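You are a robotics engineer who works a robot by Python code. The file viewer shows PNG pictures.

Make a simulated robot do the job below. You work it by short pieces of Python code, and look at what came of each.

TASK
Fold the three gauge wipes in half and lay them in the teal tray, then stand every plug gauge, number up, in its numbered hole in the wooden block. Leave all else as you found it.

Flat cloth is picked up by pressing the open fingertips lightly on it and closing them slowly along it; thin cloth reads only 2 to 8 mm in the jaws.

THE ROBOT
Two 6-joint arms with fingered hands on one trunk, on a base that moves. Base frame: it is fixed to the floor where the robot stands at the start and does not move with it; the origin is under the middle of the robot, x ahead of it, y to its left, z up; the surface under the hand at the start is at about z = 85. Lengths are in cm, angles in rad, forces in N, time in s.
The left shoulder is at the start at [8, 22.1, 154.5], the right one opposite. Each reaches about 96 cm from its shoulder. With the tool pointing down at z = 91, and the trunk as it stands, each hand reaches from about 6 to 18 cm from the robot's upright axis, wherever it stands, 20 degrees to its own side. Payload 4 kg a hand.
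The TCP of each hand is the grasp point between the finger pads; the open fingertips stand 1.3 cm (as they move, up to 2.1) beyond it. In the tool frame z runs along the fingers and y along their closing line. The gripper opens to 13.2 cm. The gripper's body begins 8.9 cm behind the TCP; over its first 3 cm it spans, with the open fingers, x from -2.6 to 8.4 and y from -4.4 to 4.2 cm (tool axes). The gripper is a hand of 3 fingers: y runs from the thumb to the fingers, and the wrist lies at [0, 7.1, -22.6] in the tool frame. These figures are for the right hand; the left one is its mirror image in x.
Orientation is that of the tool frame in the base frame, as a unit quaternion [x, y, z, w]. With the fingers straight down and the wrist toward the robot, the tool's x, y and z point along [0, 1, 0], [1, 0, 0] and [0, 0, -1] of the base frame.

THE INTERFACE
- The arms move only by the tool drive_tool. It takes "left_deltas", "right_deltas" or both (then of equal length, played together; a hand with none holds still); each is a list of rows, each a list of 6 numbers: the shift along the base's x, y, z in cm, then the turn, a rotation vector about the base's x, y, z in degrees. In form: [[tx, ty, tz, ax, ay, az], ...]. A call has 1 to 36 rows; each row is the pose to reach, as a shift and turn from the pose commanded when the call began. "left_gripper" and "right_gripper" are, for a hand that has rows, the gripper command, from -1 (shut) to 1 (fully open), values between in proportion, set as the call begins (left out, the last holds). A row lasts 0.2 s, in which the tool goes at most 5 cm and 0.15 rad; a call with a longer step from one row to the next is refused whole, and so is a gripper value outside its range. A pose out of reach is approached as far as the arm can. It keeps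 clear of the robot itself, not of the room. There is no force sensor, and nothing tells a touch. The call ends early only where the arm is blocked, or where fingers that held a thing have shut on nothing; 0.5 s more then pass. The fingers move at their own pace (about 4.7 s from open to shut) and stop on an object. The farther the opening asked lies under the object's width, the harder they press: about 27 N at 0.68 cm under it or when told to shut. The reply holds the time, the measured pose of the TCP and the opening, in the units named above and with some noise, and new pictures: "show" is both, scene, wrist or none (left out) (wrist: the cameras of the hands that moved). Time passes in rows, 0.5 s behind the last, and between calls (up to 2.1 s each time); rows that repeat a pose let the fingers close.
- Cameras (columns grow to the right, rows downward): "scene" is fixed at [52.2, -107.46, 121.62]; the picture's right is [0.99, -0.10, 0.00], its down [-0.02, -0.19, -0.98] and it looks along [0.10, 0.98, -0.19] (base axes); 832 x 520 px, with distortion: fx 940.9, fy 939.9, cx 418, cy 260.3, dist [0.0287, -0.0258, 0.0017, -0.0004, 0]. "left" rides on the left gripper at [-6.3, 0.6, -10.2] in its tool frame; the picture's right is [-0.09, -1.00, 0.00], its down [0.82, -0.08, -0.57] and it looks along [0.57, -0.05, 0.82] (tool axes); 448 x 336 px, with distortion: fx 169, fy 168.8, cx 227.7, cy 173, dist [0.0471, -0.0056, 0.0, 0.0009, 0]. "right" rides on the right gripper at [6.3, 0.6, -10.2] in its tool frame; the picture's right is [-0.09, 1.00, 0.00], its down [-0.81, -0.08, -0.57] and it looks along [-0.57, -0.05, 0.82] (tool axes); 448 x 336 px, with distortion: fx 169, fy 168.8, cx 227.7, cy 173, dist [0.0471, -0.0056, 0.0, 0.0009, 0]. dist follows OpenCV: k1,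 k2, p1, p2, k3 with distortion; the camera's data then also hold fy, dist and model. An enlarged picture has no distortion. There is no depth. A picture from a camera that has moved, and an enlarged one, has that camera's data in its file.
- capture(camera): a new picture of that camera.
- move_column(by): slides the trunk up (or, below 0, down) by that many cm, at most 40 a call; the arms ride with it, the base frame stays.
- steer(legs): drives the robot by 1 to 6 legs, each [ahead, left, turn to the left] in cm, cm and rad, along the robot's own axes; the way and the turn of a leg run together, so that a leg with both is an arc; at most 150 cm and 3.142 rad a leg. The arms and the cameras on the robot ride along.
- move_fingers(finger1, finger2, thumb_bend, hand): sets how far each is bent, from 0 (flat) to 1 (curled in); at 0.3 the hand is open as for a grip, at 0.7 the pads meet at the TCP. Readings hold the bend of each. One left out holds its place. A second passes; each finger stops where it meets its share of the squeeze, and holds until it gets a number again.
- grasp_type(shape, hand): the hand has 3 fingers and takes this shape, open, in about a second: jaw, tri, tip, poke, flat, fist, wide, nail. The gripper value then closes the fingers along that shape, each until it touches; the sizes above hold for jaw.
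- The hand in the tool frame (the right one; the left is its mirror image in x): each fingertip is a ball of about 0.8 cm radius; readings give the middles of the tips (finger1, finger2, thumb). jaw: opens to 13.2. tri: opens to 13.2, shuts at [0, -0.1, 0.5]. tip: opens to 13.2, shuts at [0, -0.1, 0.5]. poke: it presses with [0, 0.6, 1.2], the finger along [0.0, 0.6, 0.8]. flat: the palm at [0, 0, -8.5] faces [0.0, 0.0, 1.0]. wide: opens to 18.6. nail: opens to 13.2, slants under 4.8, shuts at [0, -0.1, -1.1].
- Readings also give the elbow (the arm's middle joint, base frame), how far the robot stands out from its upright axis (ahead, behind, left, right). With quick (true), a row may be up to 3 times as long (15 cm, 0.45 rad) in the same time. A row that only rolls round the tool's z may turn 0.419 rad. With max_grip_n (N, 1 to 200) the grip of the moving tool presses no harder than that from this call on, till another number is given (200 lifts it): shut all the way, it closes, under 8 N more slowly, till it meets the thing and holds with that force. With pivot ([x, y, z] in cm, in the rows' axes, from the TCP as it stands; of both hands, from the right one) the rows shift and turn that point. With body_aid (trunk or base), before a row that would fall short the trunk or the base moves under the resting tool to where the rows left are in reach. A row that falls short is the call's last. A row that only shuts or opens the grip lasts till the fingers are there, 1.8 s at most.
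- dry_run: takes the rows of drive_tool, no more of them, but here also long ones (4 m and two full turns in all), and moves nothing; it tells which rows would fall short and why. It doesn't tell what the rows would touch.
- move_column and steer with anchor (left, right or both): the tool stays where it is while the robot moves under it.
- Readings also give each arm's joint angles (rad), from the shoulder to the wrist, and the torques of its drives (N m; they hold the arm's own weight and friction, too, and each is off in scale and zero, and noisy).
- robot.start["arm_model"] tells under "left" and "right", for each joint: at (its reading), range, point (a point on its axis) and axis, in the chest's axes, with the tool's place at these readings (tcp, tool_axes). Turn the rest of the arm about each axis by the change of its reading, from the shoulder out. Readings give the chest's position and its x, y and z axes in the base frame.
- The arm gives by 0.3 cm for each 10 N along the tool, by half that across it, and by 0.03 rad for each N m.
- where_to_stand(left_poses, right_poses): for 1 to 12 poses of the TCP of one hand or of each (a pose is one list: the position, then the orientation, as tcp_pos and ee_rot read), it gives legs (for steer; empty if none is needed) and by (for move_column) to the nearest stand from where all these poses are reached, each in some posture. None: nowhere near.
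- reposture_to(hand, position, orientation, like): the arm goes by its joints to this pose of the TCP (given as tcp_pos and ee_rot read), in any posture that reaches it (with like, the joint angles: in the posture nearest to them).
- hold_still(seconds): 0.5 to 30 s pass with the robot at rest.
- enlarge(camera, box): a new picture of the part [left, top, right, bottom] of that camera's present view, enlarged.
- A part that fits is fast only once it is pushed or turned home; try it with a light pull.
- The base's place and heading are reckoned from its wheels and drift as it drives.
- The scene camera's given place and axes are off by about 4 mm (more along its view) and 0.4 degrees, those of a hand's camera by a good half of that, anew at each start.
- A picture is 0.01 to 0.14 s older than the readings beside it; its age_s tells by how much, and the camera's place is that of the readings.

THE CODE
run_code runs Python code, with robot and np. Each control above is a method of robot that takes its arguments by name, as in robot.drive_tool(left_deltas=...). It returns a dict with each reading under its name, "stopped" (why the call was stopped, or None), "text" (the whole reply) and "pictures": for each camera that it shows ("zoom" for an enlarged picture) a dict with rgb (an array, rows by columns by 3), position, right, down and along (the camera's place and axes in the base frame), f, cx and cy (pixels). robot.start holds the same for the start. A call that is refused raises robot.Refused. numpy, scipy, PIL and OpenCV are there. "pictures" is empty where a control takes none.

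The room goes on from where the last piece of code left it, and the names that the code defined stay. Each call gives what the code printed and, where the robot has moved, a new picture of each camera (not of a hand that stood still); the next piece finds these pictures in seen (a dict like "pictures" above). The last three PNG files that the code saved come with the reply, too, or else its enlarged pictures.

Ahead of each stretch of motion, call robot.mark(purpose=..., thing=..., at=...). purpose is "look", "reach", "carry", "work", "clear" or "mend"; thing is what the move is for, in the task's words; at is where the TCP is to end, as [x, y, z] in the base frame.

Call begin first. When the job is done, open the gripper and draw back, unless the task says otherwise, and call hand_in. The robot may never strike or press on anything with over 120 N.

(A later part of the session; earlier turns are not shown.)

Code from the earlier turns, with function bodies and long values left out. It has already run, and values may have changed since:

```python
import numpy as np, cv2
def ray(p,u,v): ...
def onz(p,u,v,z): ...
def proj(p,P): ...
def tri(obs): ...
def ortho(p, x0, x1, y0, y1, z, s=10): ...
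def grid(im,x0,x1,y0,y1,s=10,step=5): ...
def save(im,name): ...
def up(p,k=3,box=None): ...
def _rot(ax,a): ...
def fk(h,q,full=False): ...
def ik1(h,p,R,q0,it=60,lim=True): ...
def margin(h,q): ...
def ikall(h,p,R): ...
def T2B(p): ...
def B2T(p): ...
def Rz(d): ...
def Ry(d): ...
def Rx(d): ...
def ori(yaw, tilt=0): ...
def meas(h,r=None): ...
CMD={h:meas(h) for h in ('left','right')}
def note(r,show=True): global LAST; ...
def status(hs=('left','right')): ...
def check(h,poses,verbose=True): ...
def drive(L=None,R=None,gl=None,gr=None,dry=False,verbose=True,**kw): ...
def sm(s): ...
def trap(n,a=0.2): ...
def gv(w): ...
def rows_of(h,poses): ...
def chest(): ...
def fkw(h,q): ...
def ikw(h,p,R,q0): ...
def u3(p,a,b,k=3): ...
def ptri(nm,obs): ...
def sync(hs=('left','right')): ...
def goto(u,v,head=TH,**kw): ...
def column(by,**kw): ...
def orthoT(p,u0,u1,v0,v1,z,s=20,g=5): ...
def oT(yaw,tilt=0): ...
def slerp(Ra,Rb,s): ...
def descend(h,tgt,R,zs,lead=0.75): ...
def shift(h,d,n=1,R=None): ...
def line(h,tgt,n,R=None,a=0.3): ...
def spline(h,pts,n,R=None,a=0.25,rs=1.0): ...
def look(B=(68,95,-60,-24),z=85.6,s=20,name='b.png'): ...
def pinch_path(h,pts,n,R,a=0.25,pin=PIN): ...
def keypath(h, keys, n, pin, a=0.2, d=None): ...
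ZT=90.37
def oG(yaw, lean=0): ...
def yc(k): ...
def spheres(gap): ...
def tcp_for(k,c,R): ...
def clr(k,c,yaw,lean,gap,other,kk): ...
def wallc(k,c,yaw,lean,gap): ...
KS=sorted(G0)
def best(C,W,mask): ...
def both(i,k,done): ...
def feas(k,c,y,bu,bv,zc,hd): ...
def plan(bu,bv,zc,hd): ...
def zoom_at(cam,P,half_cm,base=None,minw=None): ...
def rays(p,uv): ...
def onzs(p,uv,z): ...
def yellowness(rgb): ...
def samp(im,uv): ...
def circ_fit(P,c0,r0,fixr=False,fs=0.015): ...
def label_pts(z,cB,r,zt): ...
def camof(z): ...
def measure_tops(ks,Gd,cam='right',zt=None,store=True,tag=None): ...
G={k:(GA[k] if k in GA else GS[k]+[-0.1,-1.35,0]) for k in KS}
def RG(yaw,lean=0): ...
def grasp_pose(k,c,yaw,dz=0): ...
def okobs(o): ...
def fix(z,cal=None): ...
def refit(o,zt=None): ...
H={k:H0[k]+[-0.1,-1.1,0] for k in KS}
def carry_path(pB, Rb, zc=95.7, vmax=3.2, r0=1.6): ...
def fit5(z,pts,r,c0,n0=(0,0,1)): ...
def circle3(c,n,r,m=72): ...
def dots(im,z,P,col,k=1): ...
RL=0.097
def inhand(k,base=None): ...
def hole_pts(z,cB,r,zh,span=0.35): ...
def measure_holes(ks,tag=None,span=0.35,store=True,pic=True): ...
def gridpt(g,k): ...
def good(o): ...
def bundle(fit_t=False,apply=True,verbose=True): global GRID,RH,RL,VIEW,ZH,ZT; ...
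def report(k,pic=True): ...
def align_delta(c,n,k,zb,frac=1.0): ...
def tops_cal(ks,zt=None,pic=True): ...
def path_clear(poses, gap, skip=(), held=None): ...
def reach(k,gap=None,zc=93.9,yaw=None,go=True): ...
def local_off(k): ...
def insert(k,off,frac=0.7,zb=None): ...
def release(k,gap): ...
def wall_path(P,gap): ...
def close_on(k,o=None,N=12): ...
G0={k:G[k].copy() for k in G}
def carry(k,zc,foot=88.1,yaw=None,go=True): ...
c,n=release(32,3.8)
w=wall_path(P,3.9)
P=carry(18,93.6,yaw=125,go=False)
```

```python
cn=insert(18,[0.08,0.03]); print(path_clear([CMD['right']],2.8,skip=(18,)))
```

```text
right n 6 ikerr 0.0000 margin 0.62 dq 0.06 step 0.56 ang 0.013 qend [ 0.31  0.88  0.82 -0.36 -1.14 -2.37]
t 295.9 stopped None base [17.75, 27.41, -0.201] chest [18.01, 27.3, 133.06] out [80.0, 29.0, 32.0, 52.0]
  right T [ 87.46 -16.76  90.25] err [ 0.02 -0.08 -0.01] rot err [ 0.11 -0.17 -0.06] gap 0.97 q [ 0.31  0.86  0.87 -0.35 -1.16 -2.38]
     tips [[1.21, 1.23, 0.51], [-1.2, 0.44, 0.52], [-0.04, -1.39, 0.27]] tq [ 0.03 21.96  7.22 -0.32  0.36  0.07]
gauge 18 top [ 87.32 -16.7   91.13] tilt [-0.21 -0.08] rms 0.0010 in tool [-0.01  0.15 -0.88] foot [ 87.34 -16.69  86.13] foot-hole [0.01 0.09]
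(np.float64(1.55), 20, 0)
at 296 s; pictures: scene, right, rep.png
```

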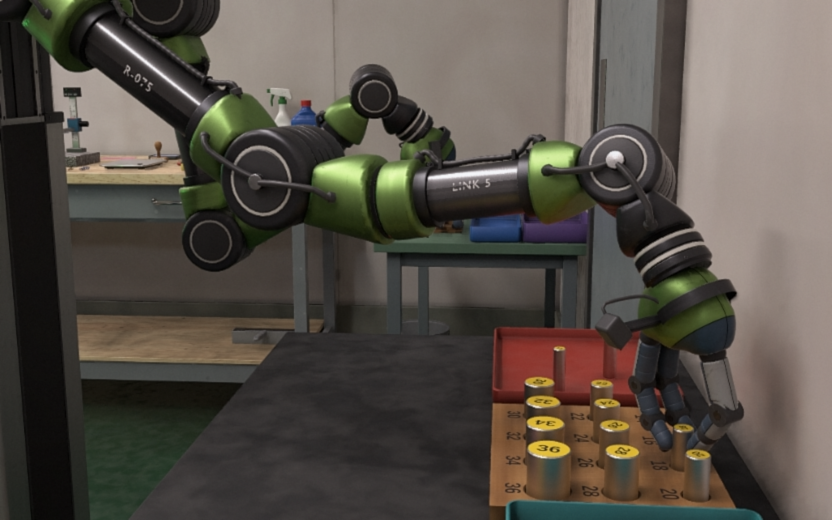

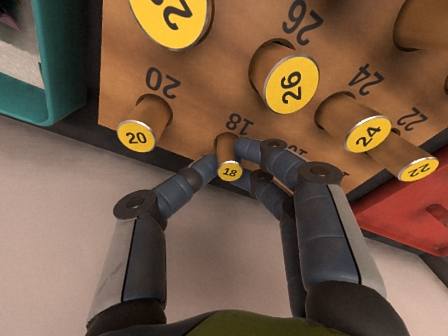

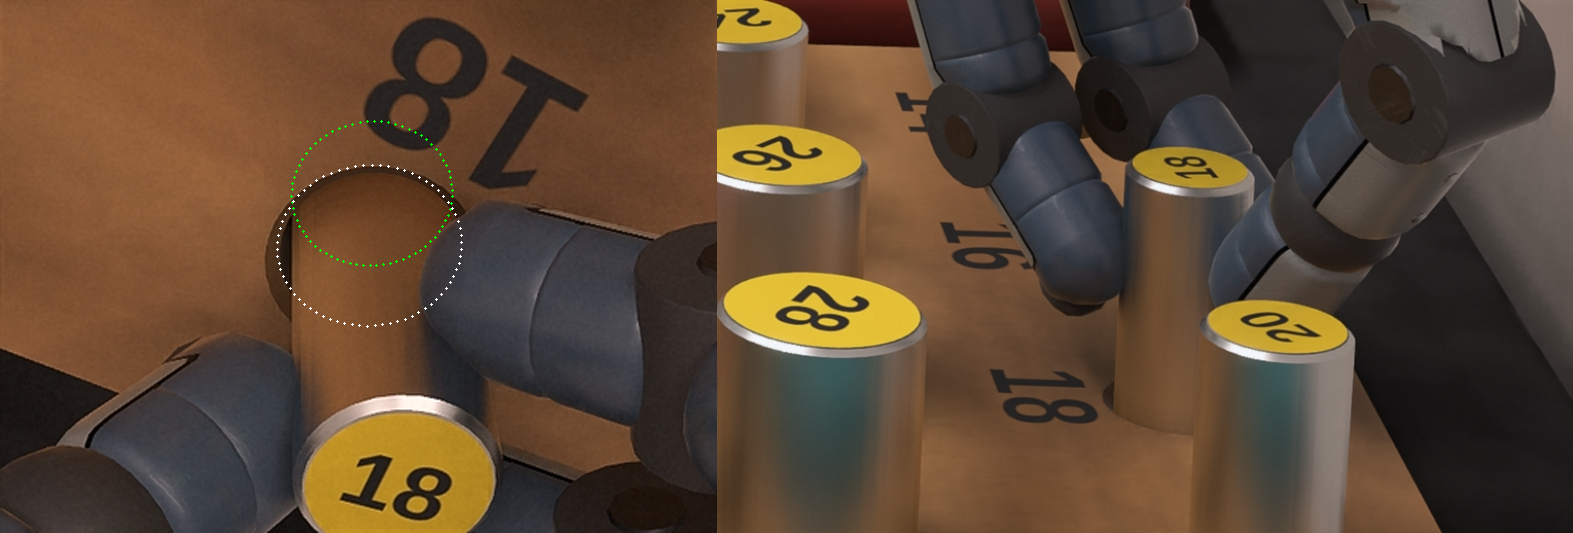

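```python
c,n=release(18,2.8)
assert abs(c[2]-91.1)<0.12
G[16]=np.array([85.03,15.01,ZT])
o=reach(16,yaw=125); o2=tops_cal([14],pic=False)
```

```text
clear at open (np.float64(1.55), 20, 0)
t 297.3 stopped None base [17.75, 27.41, -0.201] chest [18.02, 27.29, 133.06] out [80.0, 29.0, 32.0, 52.0]
  right T [ 87.47 -16.73  90.1 ] err [ 0.04 -0.06 -0.16] rot err [ 0.17 -0.02 -0.06] gap 2.74 q [ 0.31  0.86  0.86 -0.35 -1.15 -2.38]
     tips [[1.24, 2.06, 0.51], [-1.25, 2.22, 0.66], [0.02, -2.32, 0.34]] tq [-0.26 22.33  8.06 -0.31  0.36  0.02]
top [ 87.36 -16.72  91.12] top-hole [0.03 0.07] tilt [-0.17 -0.03] rms 0.0014
clear (np.float64(0.42), 18, 0) (np.float64(1.58), 20, 0)
right n 19 ikerr 0.0000 margin 0.43 dq 0.07 step 3.14 ang 0.017 qend [-0.22  0.76  1.04 -0.63 -1.49 -2.03]
t 301.5 stopped None base [17.75, 27.41, -0.201] chest [18.04, 27.41, 133.06] out [78.0, 29.0, 32.0, 31.0]
  right T [85.15 14.83 89.72] err [-0.01  0.   -0.1 ] rot err [-0.    0.   -0.02] gap 2.71 q [-0.22  0.74  1.07 -0.63 -1.51 -2.04]
     tips [[1.24, 2.06, 0.51], [-1.25, 2.22, 0.66], [0.02, -2.32, 0.34]] tq [-0.57 19.68  7.6  -0.5   0.3   0.02]
16 T [85.1  15.04] d [0.07 0.03] r-r0 -0.002 n 90 rms 0.001
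top in tool [-0.08  0.19  0.43] want [0, np.float64(0.22), 0.45]
at 301 s; pictures: scene, right, tops.png
```

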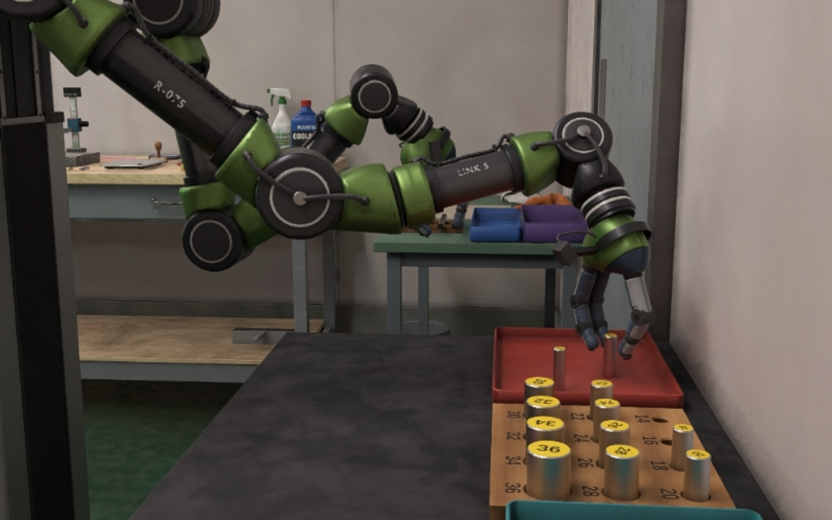

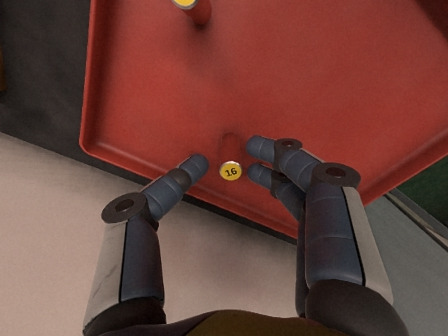

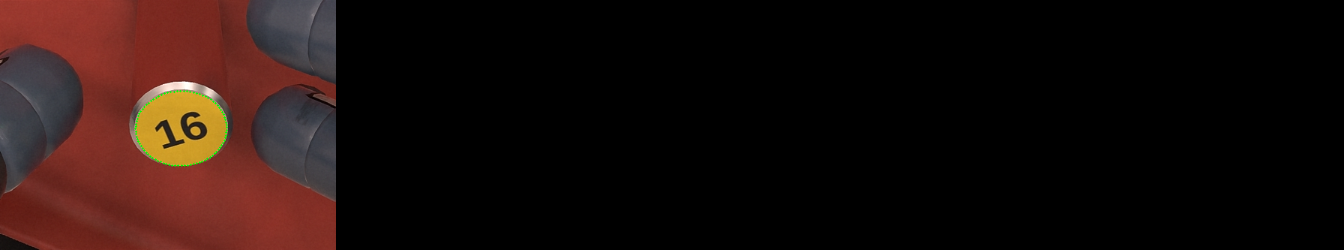

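```python
close_on(16,o,N=10)
for y in range(115,140,5): print(y,[float(round(clr(16,H[16],y,0,2.6,H[j],j),2)) for j in (18,24,22)])
P=carry(16,93.4,yaw=125,go=False); print(wall_path(P,1))
```

```text
shift [ 0.07 -0.08  0.  ]
t 302.6 stopped None base [17.75, 27.41, -0.201] chest [18.03, 27.42, 133.05] out [78.0, 29.0, 32.0, 31.0]
  right T [85.27 14.78 89.7 ] err [ 0.04  0.02 -0.12] rot err [-0.    0.    0.09] gap 0.55 q [-0.21  0.74  1.07 -0.63 -1.5  -2.04]
     tips [[1.26, 1.23, 0.55], [-1.24, 0.9, 0.45], [0.0, -1.37, 0.38]] tq [-0.07 21.51  8.33 -0.65  0.28  0.02]
top [85.14 14.97 90.48] tilt [ 0.47 -0.7 ] rms 0.0009 90 in tool [-0.    0.24 -0.78]
115 [1.23, 2.12, 2.68]
120 [1.5, 1.81, 2.7]
125 [1.79, 1.52, 2.76]
130 [2.09, 1.23, 2.88]
135 [2.4, 0.97, 3.03]
clear (np.float64(2.49), 24, 14) zmax 94.36
right n 15 ikerr 0.0000 margin 0.44 dq 0.06 step 3.05 ang 0.004 qend [ 0.2   0.88  0.89 -0.46 -1.27 -2.37]
2.6262799760373152
at 303 s; pictures: scene, right, 744_zoom.png, 746_zoom.png
```

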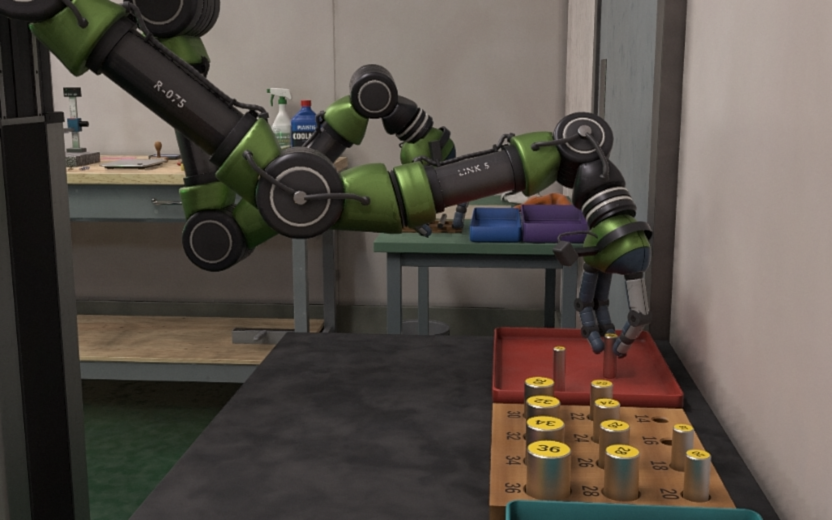

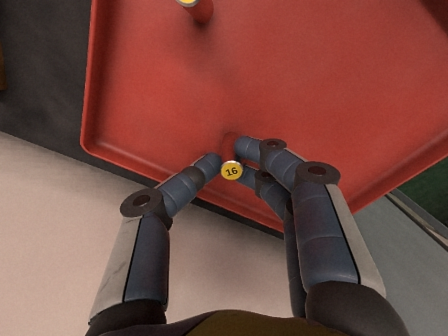

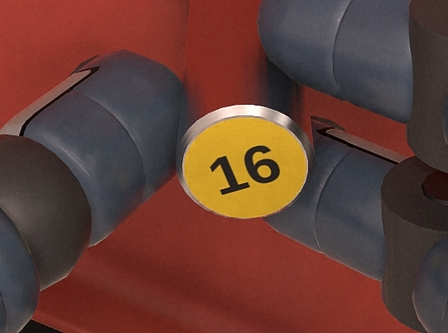

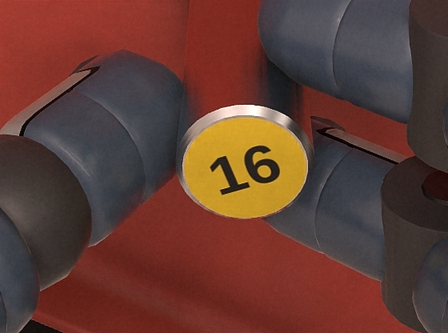

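```python
cn=carry(16,93.4,yaw=123); off=local_off(16)
```

```text
clear (np.float64(2.52), 24, 14) zmax 94.36
right n 15 ikerr 0.0000 margin 0.44 dq 0.06 step 3.05 ang 0.007 qend [ 0.2   0.89  0.88 -0.48 -1.28 -2.33]
t 306.0 stopped None base [17.75, 27.41, -0.201] chest [18.04, 27.31, 133.06] out [80.0, 29.0, 32.0, 46.0]
  right T [ 87.63 -11.1   92.28] err [ 0.05 -0.07 -0.14] rot err [-0.28  0.01  0.11] gap 0.55 q [ 0.2   0.87  0.92 -0.48 -1.3  -2.34]
     tips [[1.16, 1.18, 0.57], [-1.27, 0.97, 0.53], [-0.1, -1.03, 0.43]] tq [-0.58 22.29  8.06 -0.51  0.5   0.03]
gauge 16 top [ 87.4  -10.78  93.19] tilt [-1.26  1.29] rms 0.0010 in tool [ 0.01  0.41 -0.9 ] foot [ 87.51 -10.9   88.19] foot-hole [0.08 0.11]
at 306 s; pictures: scene, right, rep.png
```

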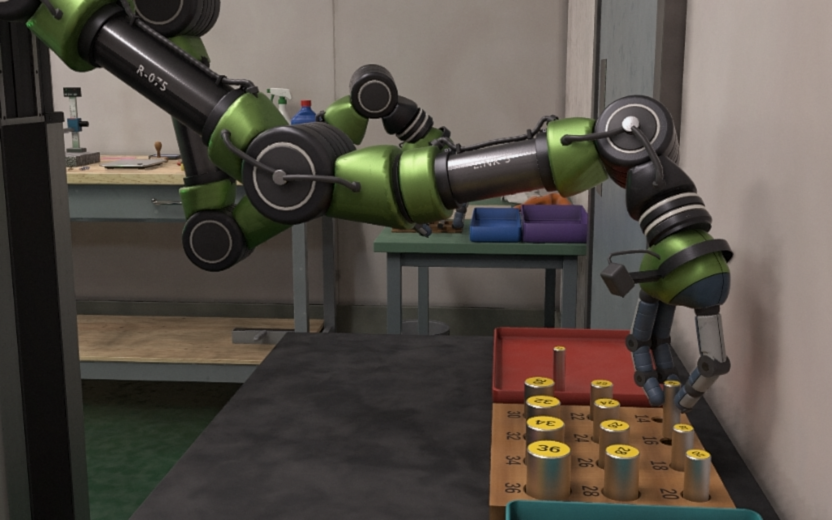

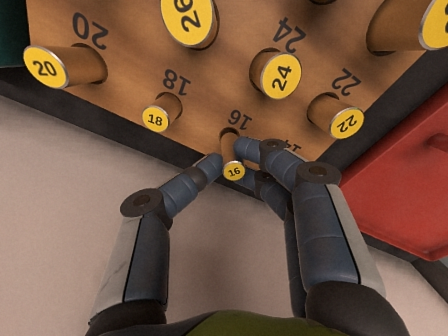

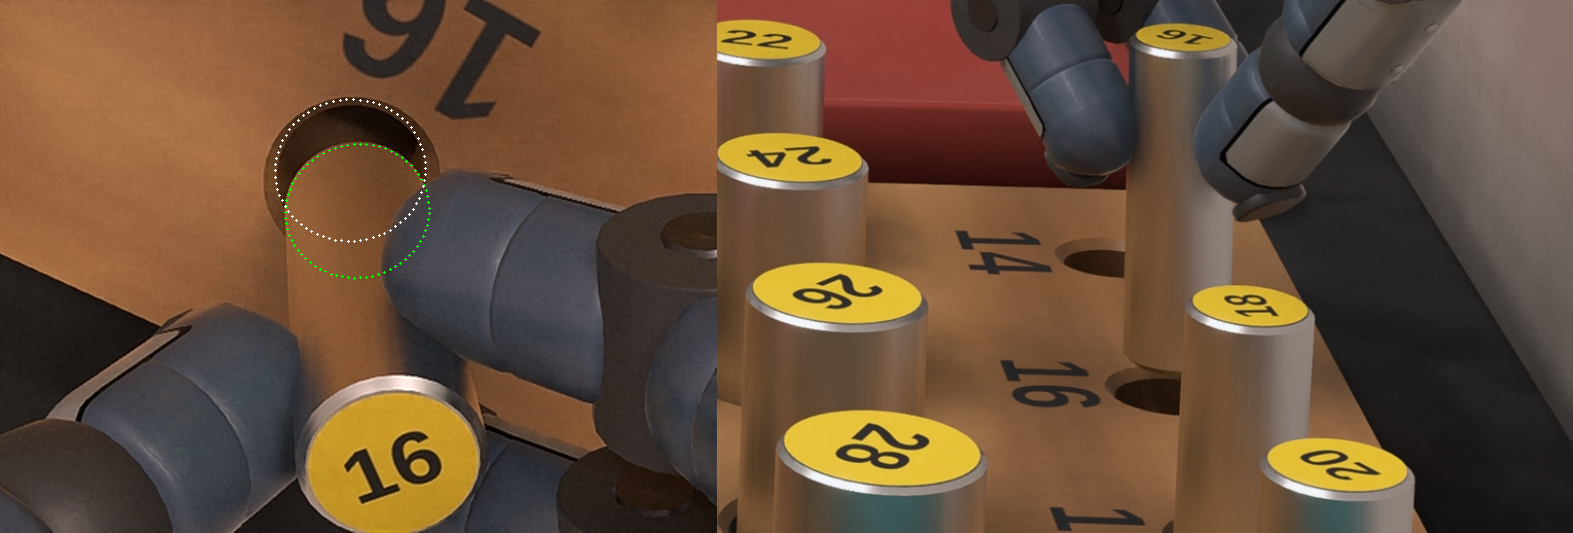

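```python
cn=insert(16,[0.06,0.04]); print(path_clear([CMD['right']],2.6,skip=(16,)))
```

```text
right n 6 ikerr 0.0001 margin 0.68 dq 0.06 step 0.58 ang 0.011 qend [ 0.2   0.9   0.79 -0.48 -1.23 -2.31]
t 307.6 stopped None base [17.75, 27.41, -0.201] chest [18.04, 27.31, 133.06] out [80.0, 29.0, 32.0, 46.0]
  right T [ 87.72 -11.28  90.2 ] err [ 0.1  -0.11 -0.08] rot err [-0.   -0.16  0.11] gap 0.6 q [ 0.2   0.88  0.83 -0.47 -1.25 -2.32]
     tips [[1.25, 1.22, 0.5], [-1.27, 0.97, 0.53], [-0.1, -1.03, 0.43]] tq [ 0.02 22.29  7.03 -0.43  0.21  0.13]
gauge 16 top [ 87.53 -10.98  91.14] tilt [-0.09  0.15] rms 0.0007 in tool [-0.    0.4  -0.92] foot [ 87.53 -10.99  86.14] foot-hole [0.1  0.01]
(np.float64(1.66), 18, 0)
at 308 s; pictures: scene, right, rep.png
```

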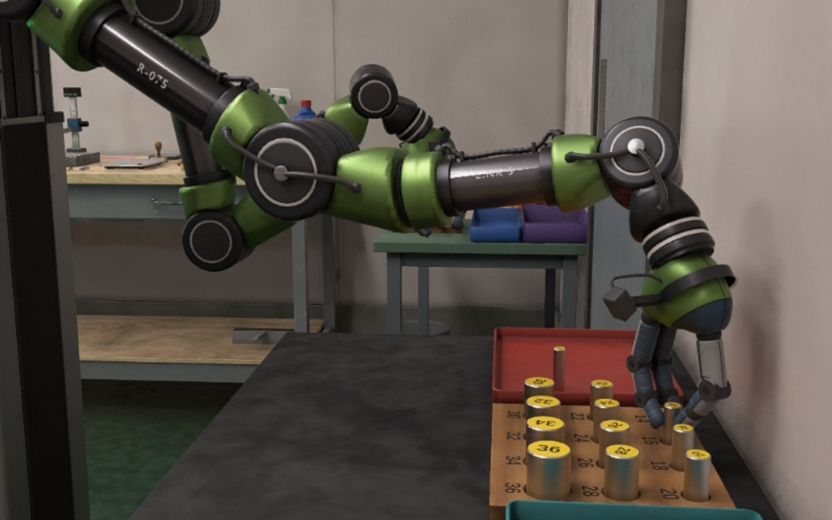

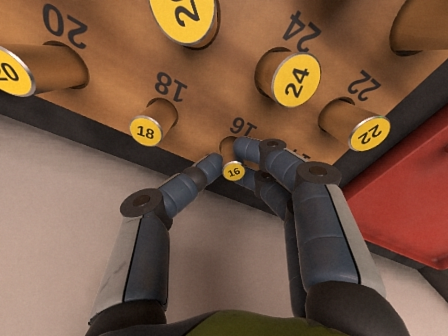

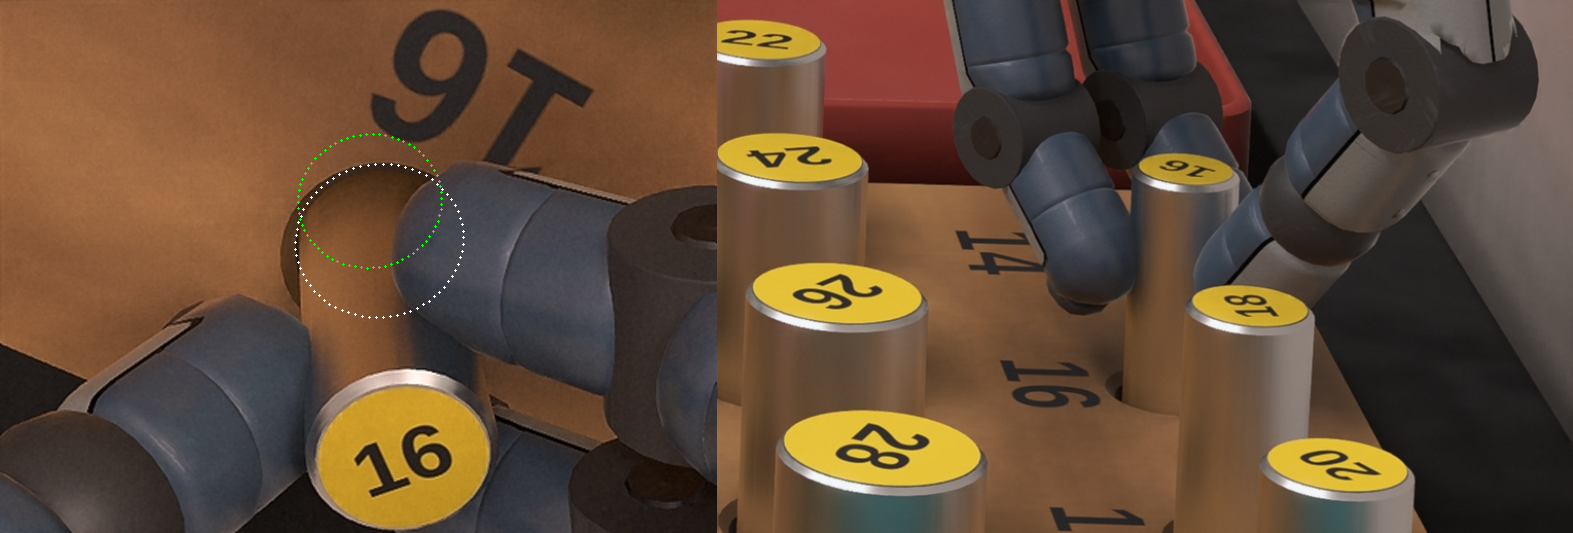

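```python
c,n=release(16,2.7)
assert abs(c[2]-91.1)<0.12
G[14]=np.array([78.50,9.01,ZT])
o=reach(14,yaw=124)
```

```text
clear at open (np.float64(1.65), 18, 0)
t 308.7 stopped None base [17.75, 27.41, -0.201] chest [18.03, 27.32, 133.06] out [81.0, 29.0, 32.0, 47.0]
  right T [ 87.68 -11.29  90.18] err [ 0.06 -0.12 -0.1 ] rot err [-0.   -0.16 -0.  ] gap 2.85 q [ 0.2   0.88  0.83 -0.47 -1.25 -2.32]
     tips [[1.24, 2.17, 0.53], [-1.15, 2.24, 0.5], [0.01, -2.14, 0.41]] tq [-0.33 22.18  7.83 -0.4   0.32  0.11]
top [ 87.53 -10.97  91.11] top-hole [0.09 0.03] tilt [-0.27  0.17] rms 0.0011
clear (np.float64(0.63), 16, 0) (np.float64(1.64), 18, 0)
right n 15 ikerr 0.0001 margin 0.33 dq 0.13 step 3.18 ang 0.010 qend [-0.13  0.53  1.43 -0.61 -1.59 -2.18]
t 312.1 stopped None base [17.75, 27.41, -0.201] chest [17.99, 27.4, 133.06] out [71.0, 29.0, 32.0, 30.0]
  right T [78.61  8.81 89.73] err [-0.03  0.01 -0.09] rot err [ 0.11  0.04 -0.08] gap 2.83 q [-0.13  0.52  1.45 -0.61 -1.6  -2.18]
     tips [[1.24, 2.17, 0.53], [-1.15, 2.24, 0.5], [0.01, -2.14, 0.41]] tq [-0.05 17.15  7.51 -0.54  0.37  0.15]
14 T [78.61  9.11] d [0.11 0.1 ] r-r0 0.001 n 90 rms 0.001
top in tool [-0.17  0.24  0.45] want [0, np.float64(0.25), 0.45]
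at 312 s; pictures: scene, right, tops.png
```

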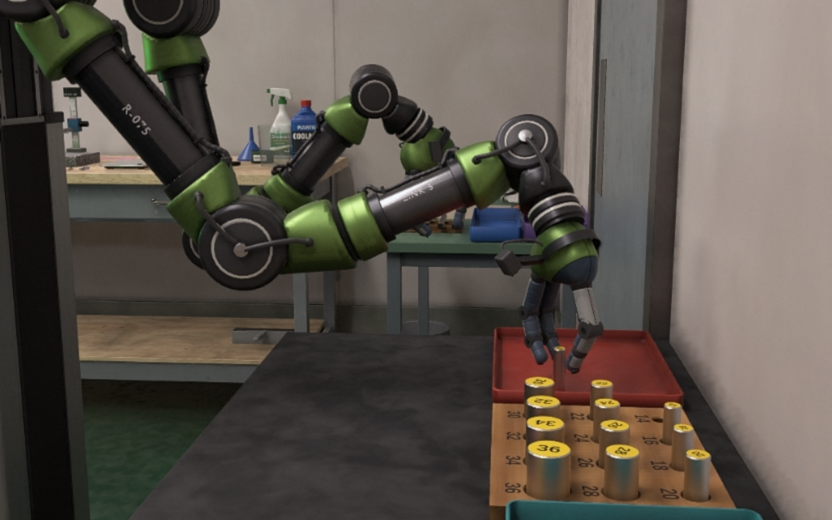

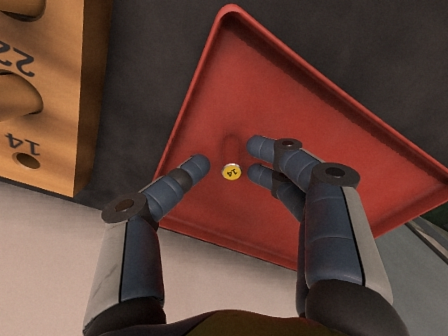

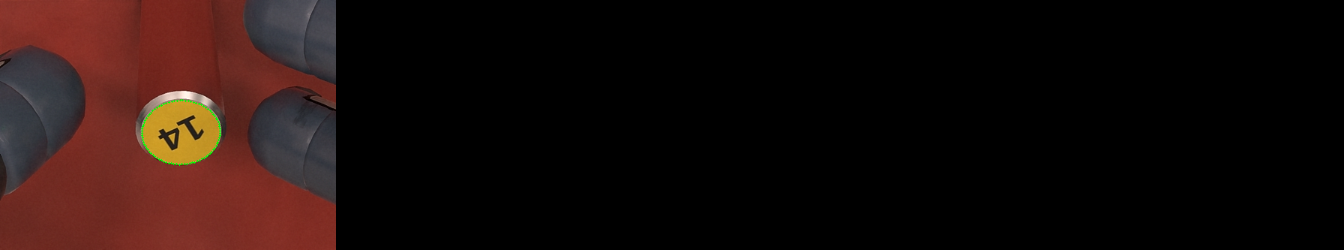

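```python
close_on(14,None,N=10)
for y in range(115,140,5): print(y,[float(round(clr(14,H[14],y,0,2.6,H[j],j),2)) for j in (16,22)])
P=carry(14,93.4,yaw=124,go=False); print(wall_path(P,1))
```

```text
t 314.1 stopped None base [17.75, 27.41, -0.201] chest [18.0, 27.4, 133.06] out [71.0, 29.0, 32.0, 30.0]
  right T [78.62  8.81 89.72] err [-0.02  0.   -0.1 ] rot err [ 0.11  0.04 -0.08] gap 0.55 q [-0.13  0.52  1.45 -0.61 -1.6  -2.18]
     tips [[1.29, 0.67, 0.53], [-1.18, 1.04, 0.54], [-0.03, -0.95, 0.27]] tq [-1.01 17.98  8.22 -0.45  0.36 -0.04]
top [78.58  9.29 90.59] tilt [-1.43  2.87] rms 0.0009 90 in tool [-0.24  0.43 -0.87]
115 [1.31, 2.22]
120 [1.59, 1.91]
125 [1.88, 1.62]
130 [2.19, 1.34]
135 [2.5, 1.08]
clear (np.float64(2.49), 22, 10) zmax 94.36
right n 11 ikerr 0.0001 margin 0.35 dq 0.11 step 3.15 ang 0.006 qend [ 0.11  0.85  0.95 -0.51 -1.34 -2.29]
2.619113795250035
at 314 s; pictures: scene, right, 775_zoom.png, 777_zoom.png
```

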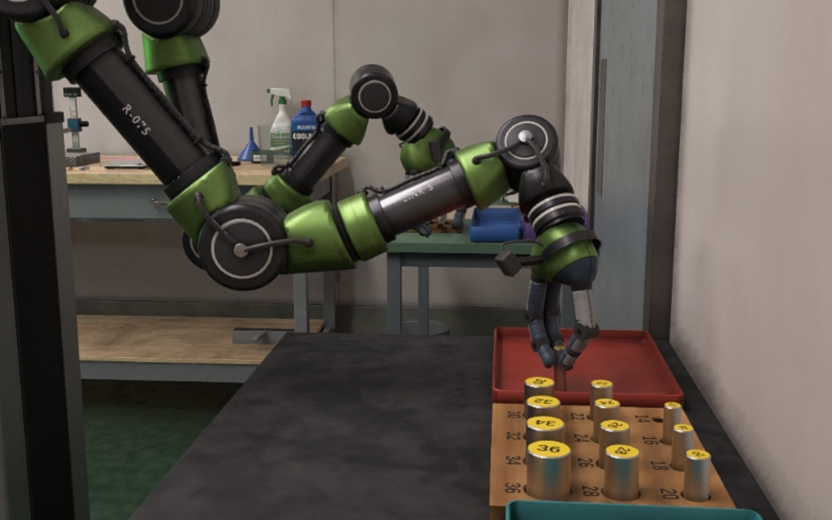

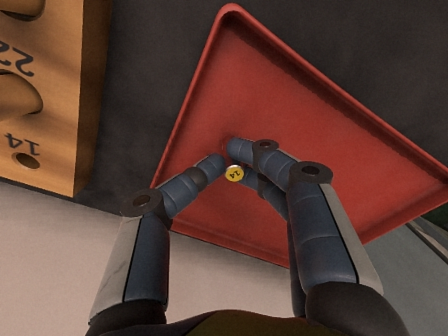

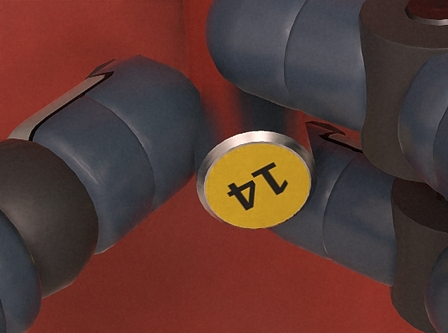

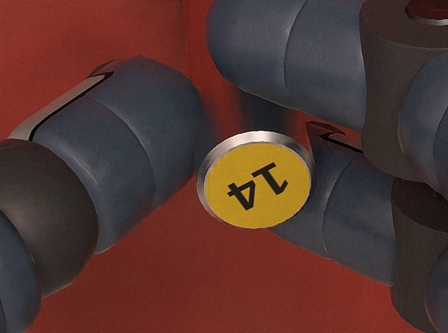

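```python
cn=carry(14,93.4,yaw=123)
```

```text
clear (np.float64(2.5), 22, 10) zmax 94.36
right n 11 ikerr 0.0001 margin 0.35 dq 0.11 step 3.15 ang 0.007 qend [ 0.11  0.85  0.94 -0.51 -1.35 -2.27]
t 316.9 stopped None base [17.75, 27.41, -0.201] chest [18.04, 27.33, 133.06] out [80.0, 29.0, 32.0, 40.0]
  right T [87.65 -5.6  92.25] err [ 0.07 -0.07 -0.07] rot err [ 0.01 -0.12 -0.  ] gap 0.46 q [ 0.11  0.83  0.99 -0.51 -1.36 -2.28]
     tips [[1.18, 0.56, 0.54], [-1.18, 1.04, 0.54], [0.01, -0.88, 0.32]] tq [-0.08 21.62  7.61 -0.46  0.27  0.02]
gauge 14 top [87.6  -5.07 93.13] tilt [-1.28  2.4 ] rms 0.0011 in tool [-0.25  0.49 -0.87] foot [87.71 -5.28 88.14] foot-hole [ 0.18 -0.07]
at 317 s; pictures: scene, right, rep.png
```

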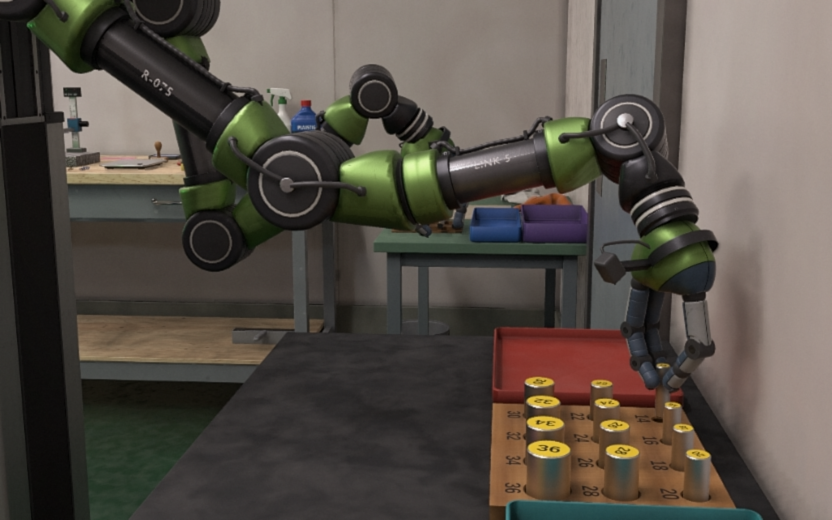

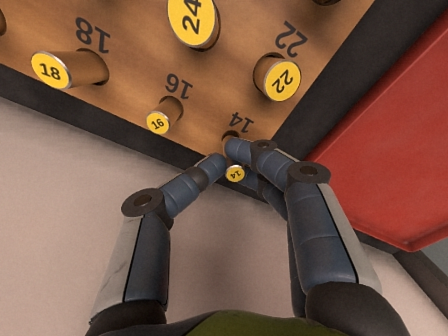

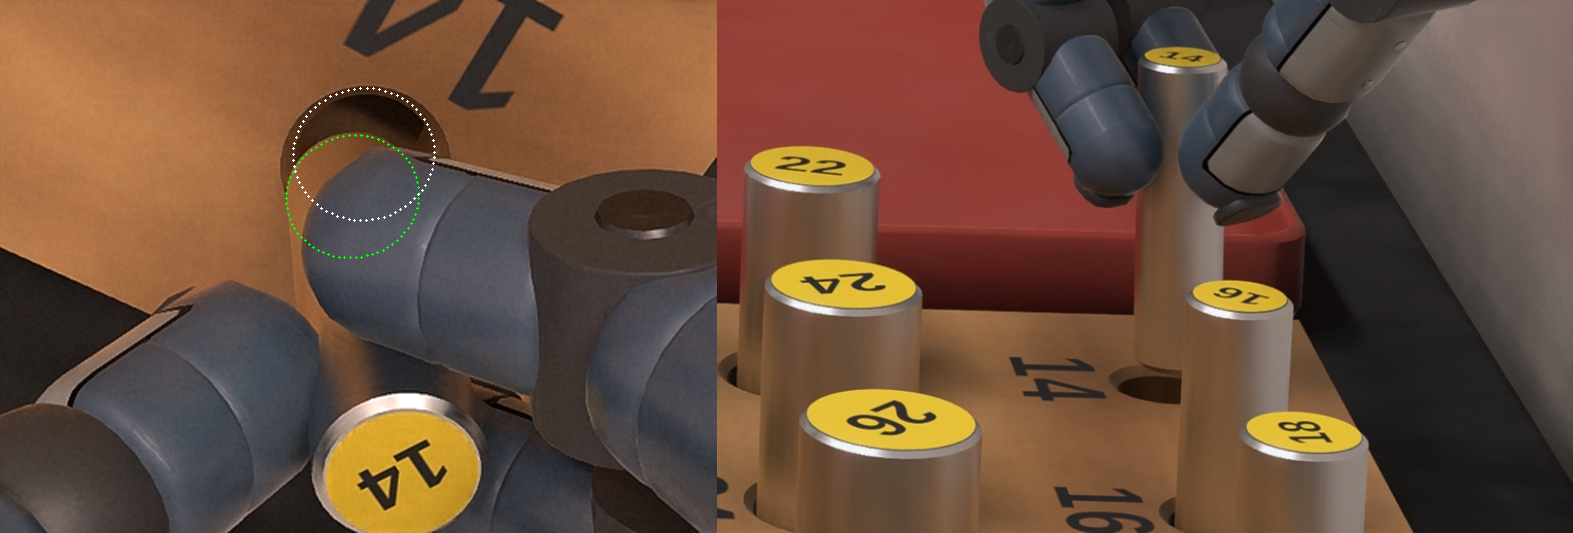

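```python
cn=insert(14,[0.05,0.05],frac=0.85); print(path_clear([CMD['right']],2.6,skip=(14,)))
```

```text
right n 6 ikerr 0.0000 margin 0.67 dq 0.06 step 0.57 ang 0.021 qend [ 0.12  0.86  0.87 -0.48 -1.31 -2.26]
t 318.4 stopped None base [17.75, 27.41, -0.201] chest [18.03, 27.33, 133.06] out [80.0, 29.0, 32.0, 41.0]
  right T [87.61 -5.65 90.25] err [ 0.08 -0.09  0.03] rot err [-0.2   0.05 -0.  ] gap 0.37 q [ 0.12  0.84  0.91 -0.48 -1.32 -2.27]
     tips [[1.18, 0.56, 0.54], [-1.18, 1.04, 0.54], [0.01, -0.88, 0.32]] tq [-0.42 21.38  6.37 -0.54  0.3   0.06]
gauge 14 top [87.54 -5.16 91.1 ] tilt [-2.18  0.1 ] rms 0.0013 in tool [-0.21  0.5  -0.82] foot [87.73 -5.17 86.1 ] foot-hole [0.19 0.04]
(np.float64(1.47), 16, 0)
at 318 s; pictures: scene, right, rep.png
```

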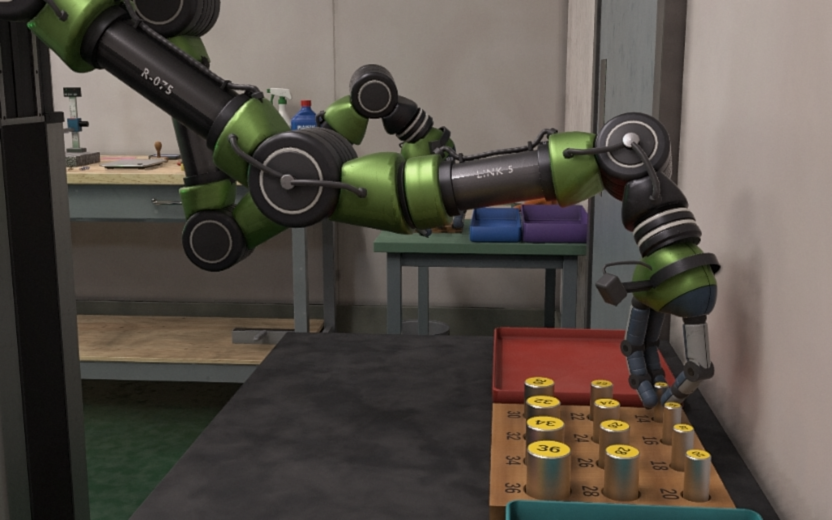

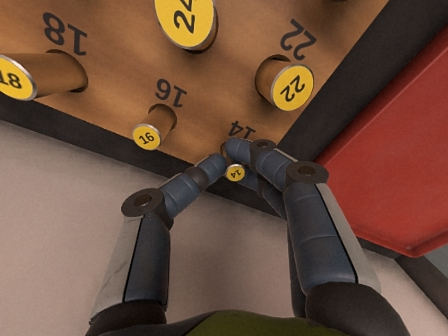

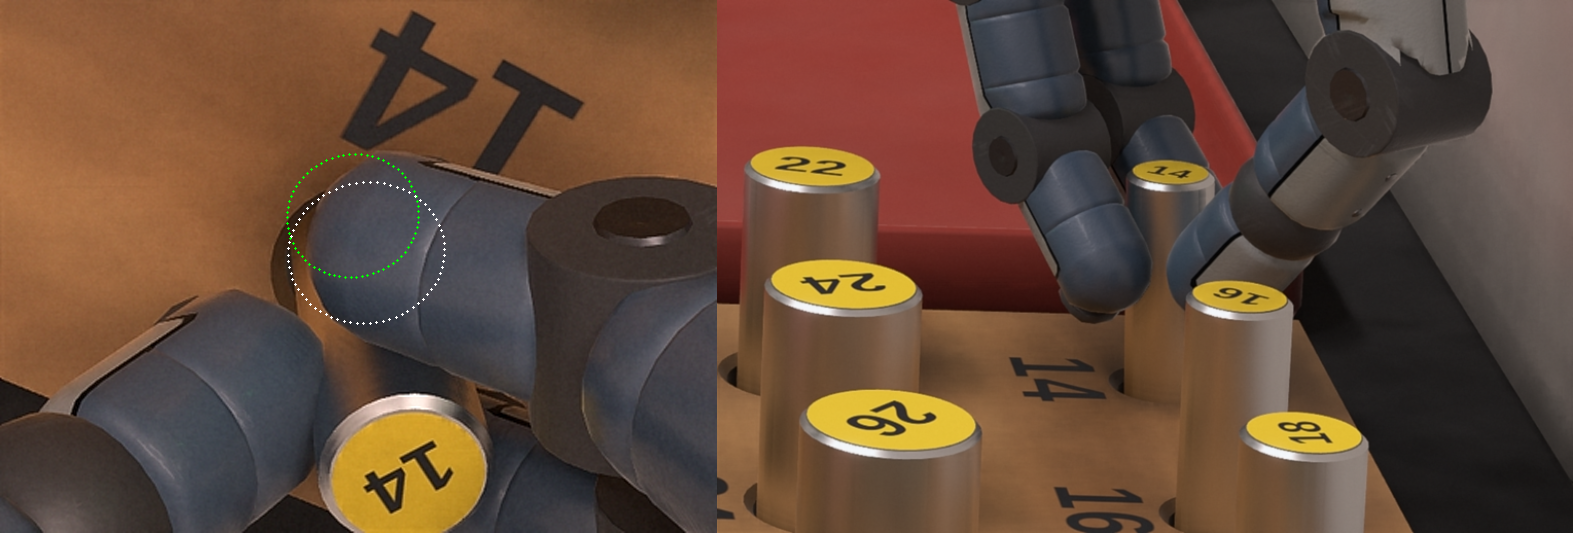

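```python
c,n=release(14,2.7)
a=B2T(CMD['right'][0])
P=spline('right',[[a[0],a[1],92.5],[a[0]-0.3,a[1]-0.1,95],[82,-9,101],[62,-22,106]],14,oT(100),rs=1.0)
print(np.array([B2T(p) for p,R in P])); print(path_clear(P,2.8),wall_path(P,2.8)); drive(None,P,dry=True)
```

```text
clear at open (np.float64(1.45), 16, 0)
t 320.0 stopped None base [17.75, 27.41, -0.201] chest [18.03, 27.34, 133.06] out [80.0, 29.0, 32.0, 41.0]
  right T [87.54 -5.6  90.11] err [ 0.   -0.04 -0.11] rot err [-0.16 -0.06 -0.  ] gap 2.71 q [ 0.12  0.84  0.91 -0.48 -1.32 -2.27]
     tips [[1.16, 2.25, 0.54], [-1.22, 2.12, 0.65], [0.08, -2.3, 0.34]] tq [ 0.83 22.77  8.12 -0.52  0.27  0.  ]
top [87.69 -5.15 91.09] top-hole [0.16 0.06] tilt [-0.49  0.19] rms 0.0012
[[ 87.53  -5.56  90.73]
 [ 87.53  -5.56  92.27]
 [ 87.27  -5.65  94.83]
 [ 85.79  -6.52  97.81]
 [ 83.21  -8.21 100.25]
 [ 80.69  -9.84 101.64]
 [ 78.12 -11.5  102.78]
 [ 75.41 -13.25 103.8 ]
 [ 72.55 -15.11 104.65]
 [ 69.53 -17.07 105.32]
 [ 66.35 -19.15 105.78]
 [ 63.97 -20.71 105.95]
 [ 62.5  -21.67 106.  ]
 [ 62.   -22.   106.  ]]
(np.float64(0.61), 14, 1) 2.4139391747474175
right n 14 ikerr 0.0001 margin 0.06 dq 0.15 step 3.92 ang 0.057 qend [ 0.5   0.57  1.92 -0.56 -1.94 -2.62]
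every row is in reach
right fingertips at the last pose, as now bent (base frame): [[55.6, -31.1, 105.4], [58.0, -31.3, 105.3], [56.7, -35.6, 105.5]]
at 320 s; pictures: scene, right, 797_zoom.png
```

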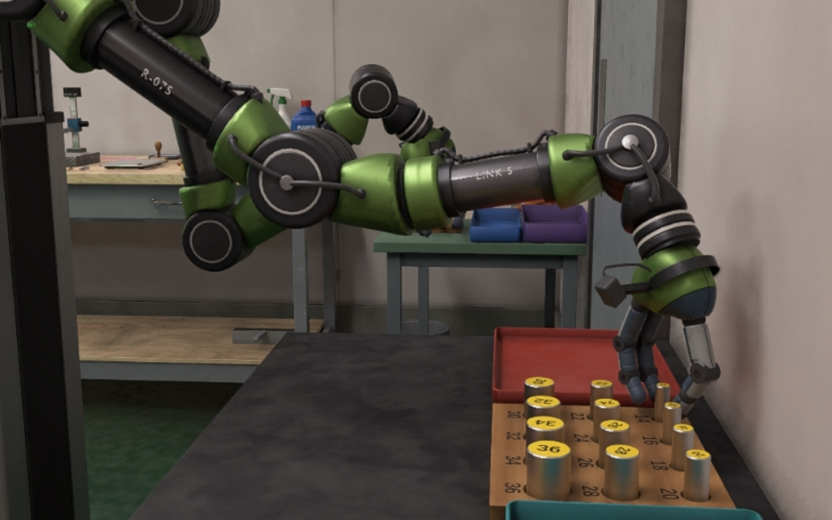

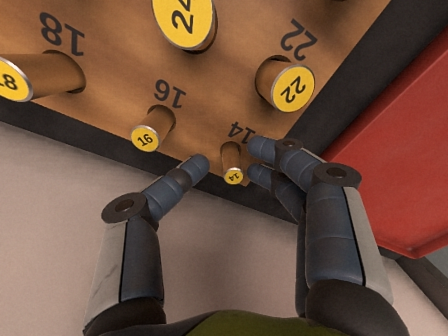

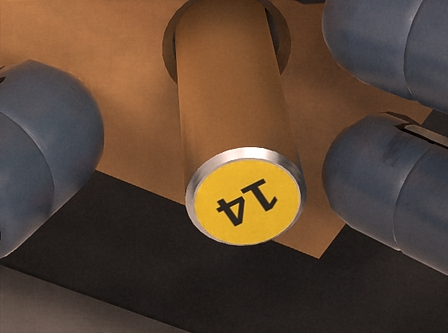

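```python
P=spline('right',[[a[0],a[1],92.5],[a[0]-0.3,a[1]-0.1,95],[82,-9,99.5],[63,-21,102]],13,oT(100),rs=1.0)
print([path_clear(P[:i],g) for i,g in ((1,4.2),(2,4.8),(3,5.4))],path_clear(P,5.0),wall_path(P[:4],6),wall_path(P[4:],8.5)); me,mm,q=check('right',P)
assert me<0.01 and mm>0.1 and path_clear(P,5.0)[0]>0.8
robot.mark(purpose='clear',thing='plug gauges in the wooden block',at=P[-1][0].tolist())
r=drive(None,P,gr=gv(8))
```

```text
[(np.float64(1.24), 14, 0), (np.float64(1.33), 16, 0), (np.float64(1.36), 16, 0)] (np.float64(1.34), 16, 0) 2.0753579752200637 7.509391510597004
right n 13 ikerr 0.0001 margin 0.14 dq 0.16 step 3.93 ang 0.062 qend [ 0.47  0.5   1.89 -0.56 -1.87 -2.54]
t 323.1 stopped None base [17.75, 27.41, -0.201] chest [17.94, 27.3, 133.06] out [57.0, 29.0, 32.0, 58.0]
  right T [ 63.03 -21.07 101.91] err [ 0.03 -0.07 -0.09] rot err [-0.18 -0.27  0.05] gap 8.0 q [ 0.47  0.5   1.91 -0.56 -1.87 -2.55]
     tips [[1.26, 4.81, 0.46], [-1.24, 4.76, 0.53], [0.04, -4.8, 0.51]] tq [ 0.71 14.63  6.76 -0.43  0.43 -0.08]
at 323 s; pictures: scene, right
```

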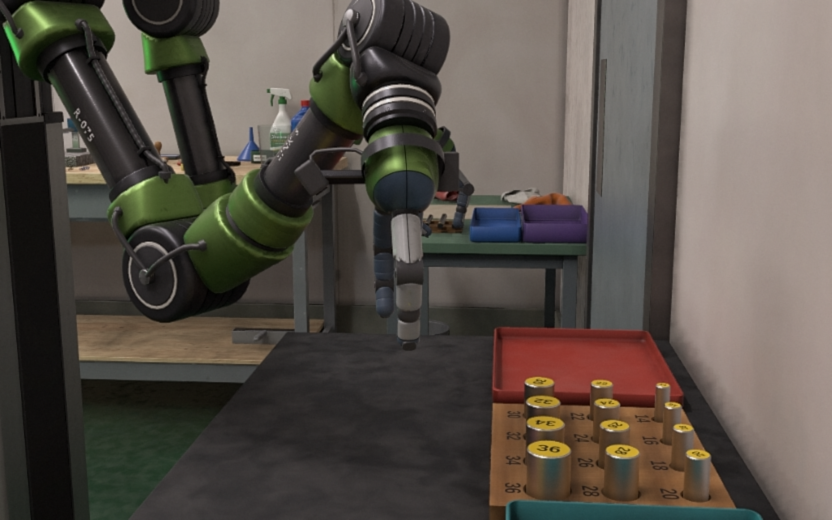

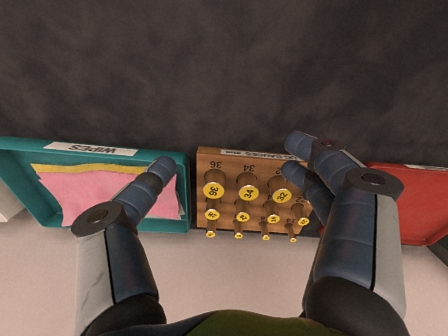

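```python
z1=robot.enlarge(camera='scene',box=[480,360,736,520])['pictures']['zoom']; save(up(z1,1.5),'f1.png')
z2=robot.enlarge(camera='right',box=[180,135,330,248])['pictures']['zoom']; save(np.ascontiguousarray(up(z2,2.2)[::-1,::-1]),'f2.png')
z3=robot.enlarge(camera='right',box=[0,115,200,265])['pictures']['zoom']; save(np.ascontiguousarray(up(z3,2.2)[::-1,::-1]),'f3.png')
zf=robot.capture(camera='scene')['pictures']['scene']
# heights of the tops as the scene camera sees them, against the seated height
for k in KS:
    cB=T2B(H[k]+[0,1.0,0]); z=zoom_at('scene',[cB[0],cB[1],91.1],k/20+0.5,zf); pts=label_pts(z,cB,k/20-RL,91.1)
    if pts is None: print(k,'none'); continue
    Q=onzs(z,pts,91.1); x,ok,res=circ_fit(Q,Q.mean(0),k/20-RL); print(k,(B2T([x[0],x[1],91.1])-H[k])[:2],'r %.2f'%(x[2]+RL))
```

```text
14 [0.49 1.33] r 0.71
16 [0.53 1.28] r 0.81
18 [0.55 1.31] r 0.91
20 [0.73 1.23] r 1.01
22 [0.45 1.19] r 1.11
24 [0.44 1.23] r 1.21
26 [0.61 1.19] r 1.31
28 [0.64 1.19] r 1.41
30 [0.23 1.01] r 1.51
32 [0.45 0.99] r 1.61
34 [0.49 1.13] r 1.71
36 [0.63 1.  ] r 1.81
at 323 s; pictures: f1.png, f2.png, f3.png
```

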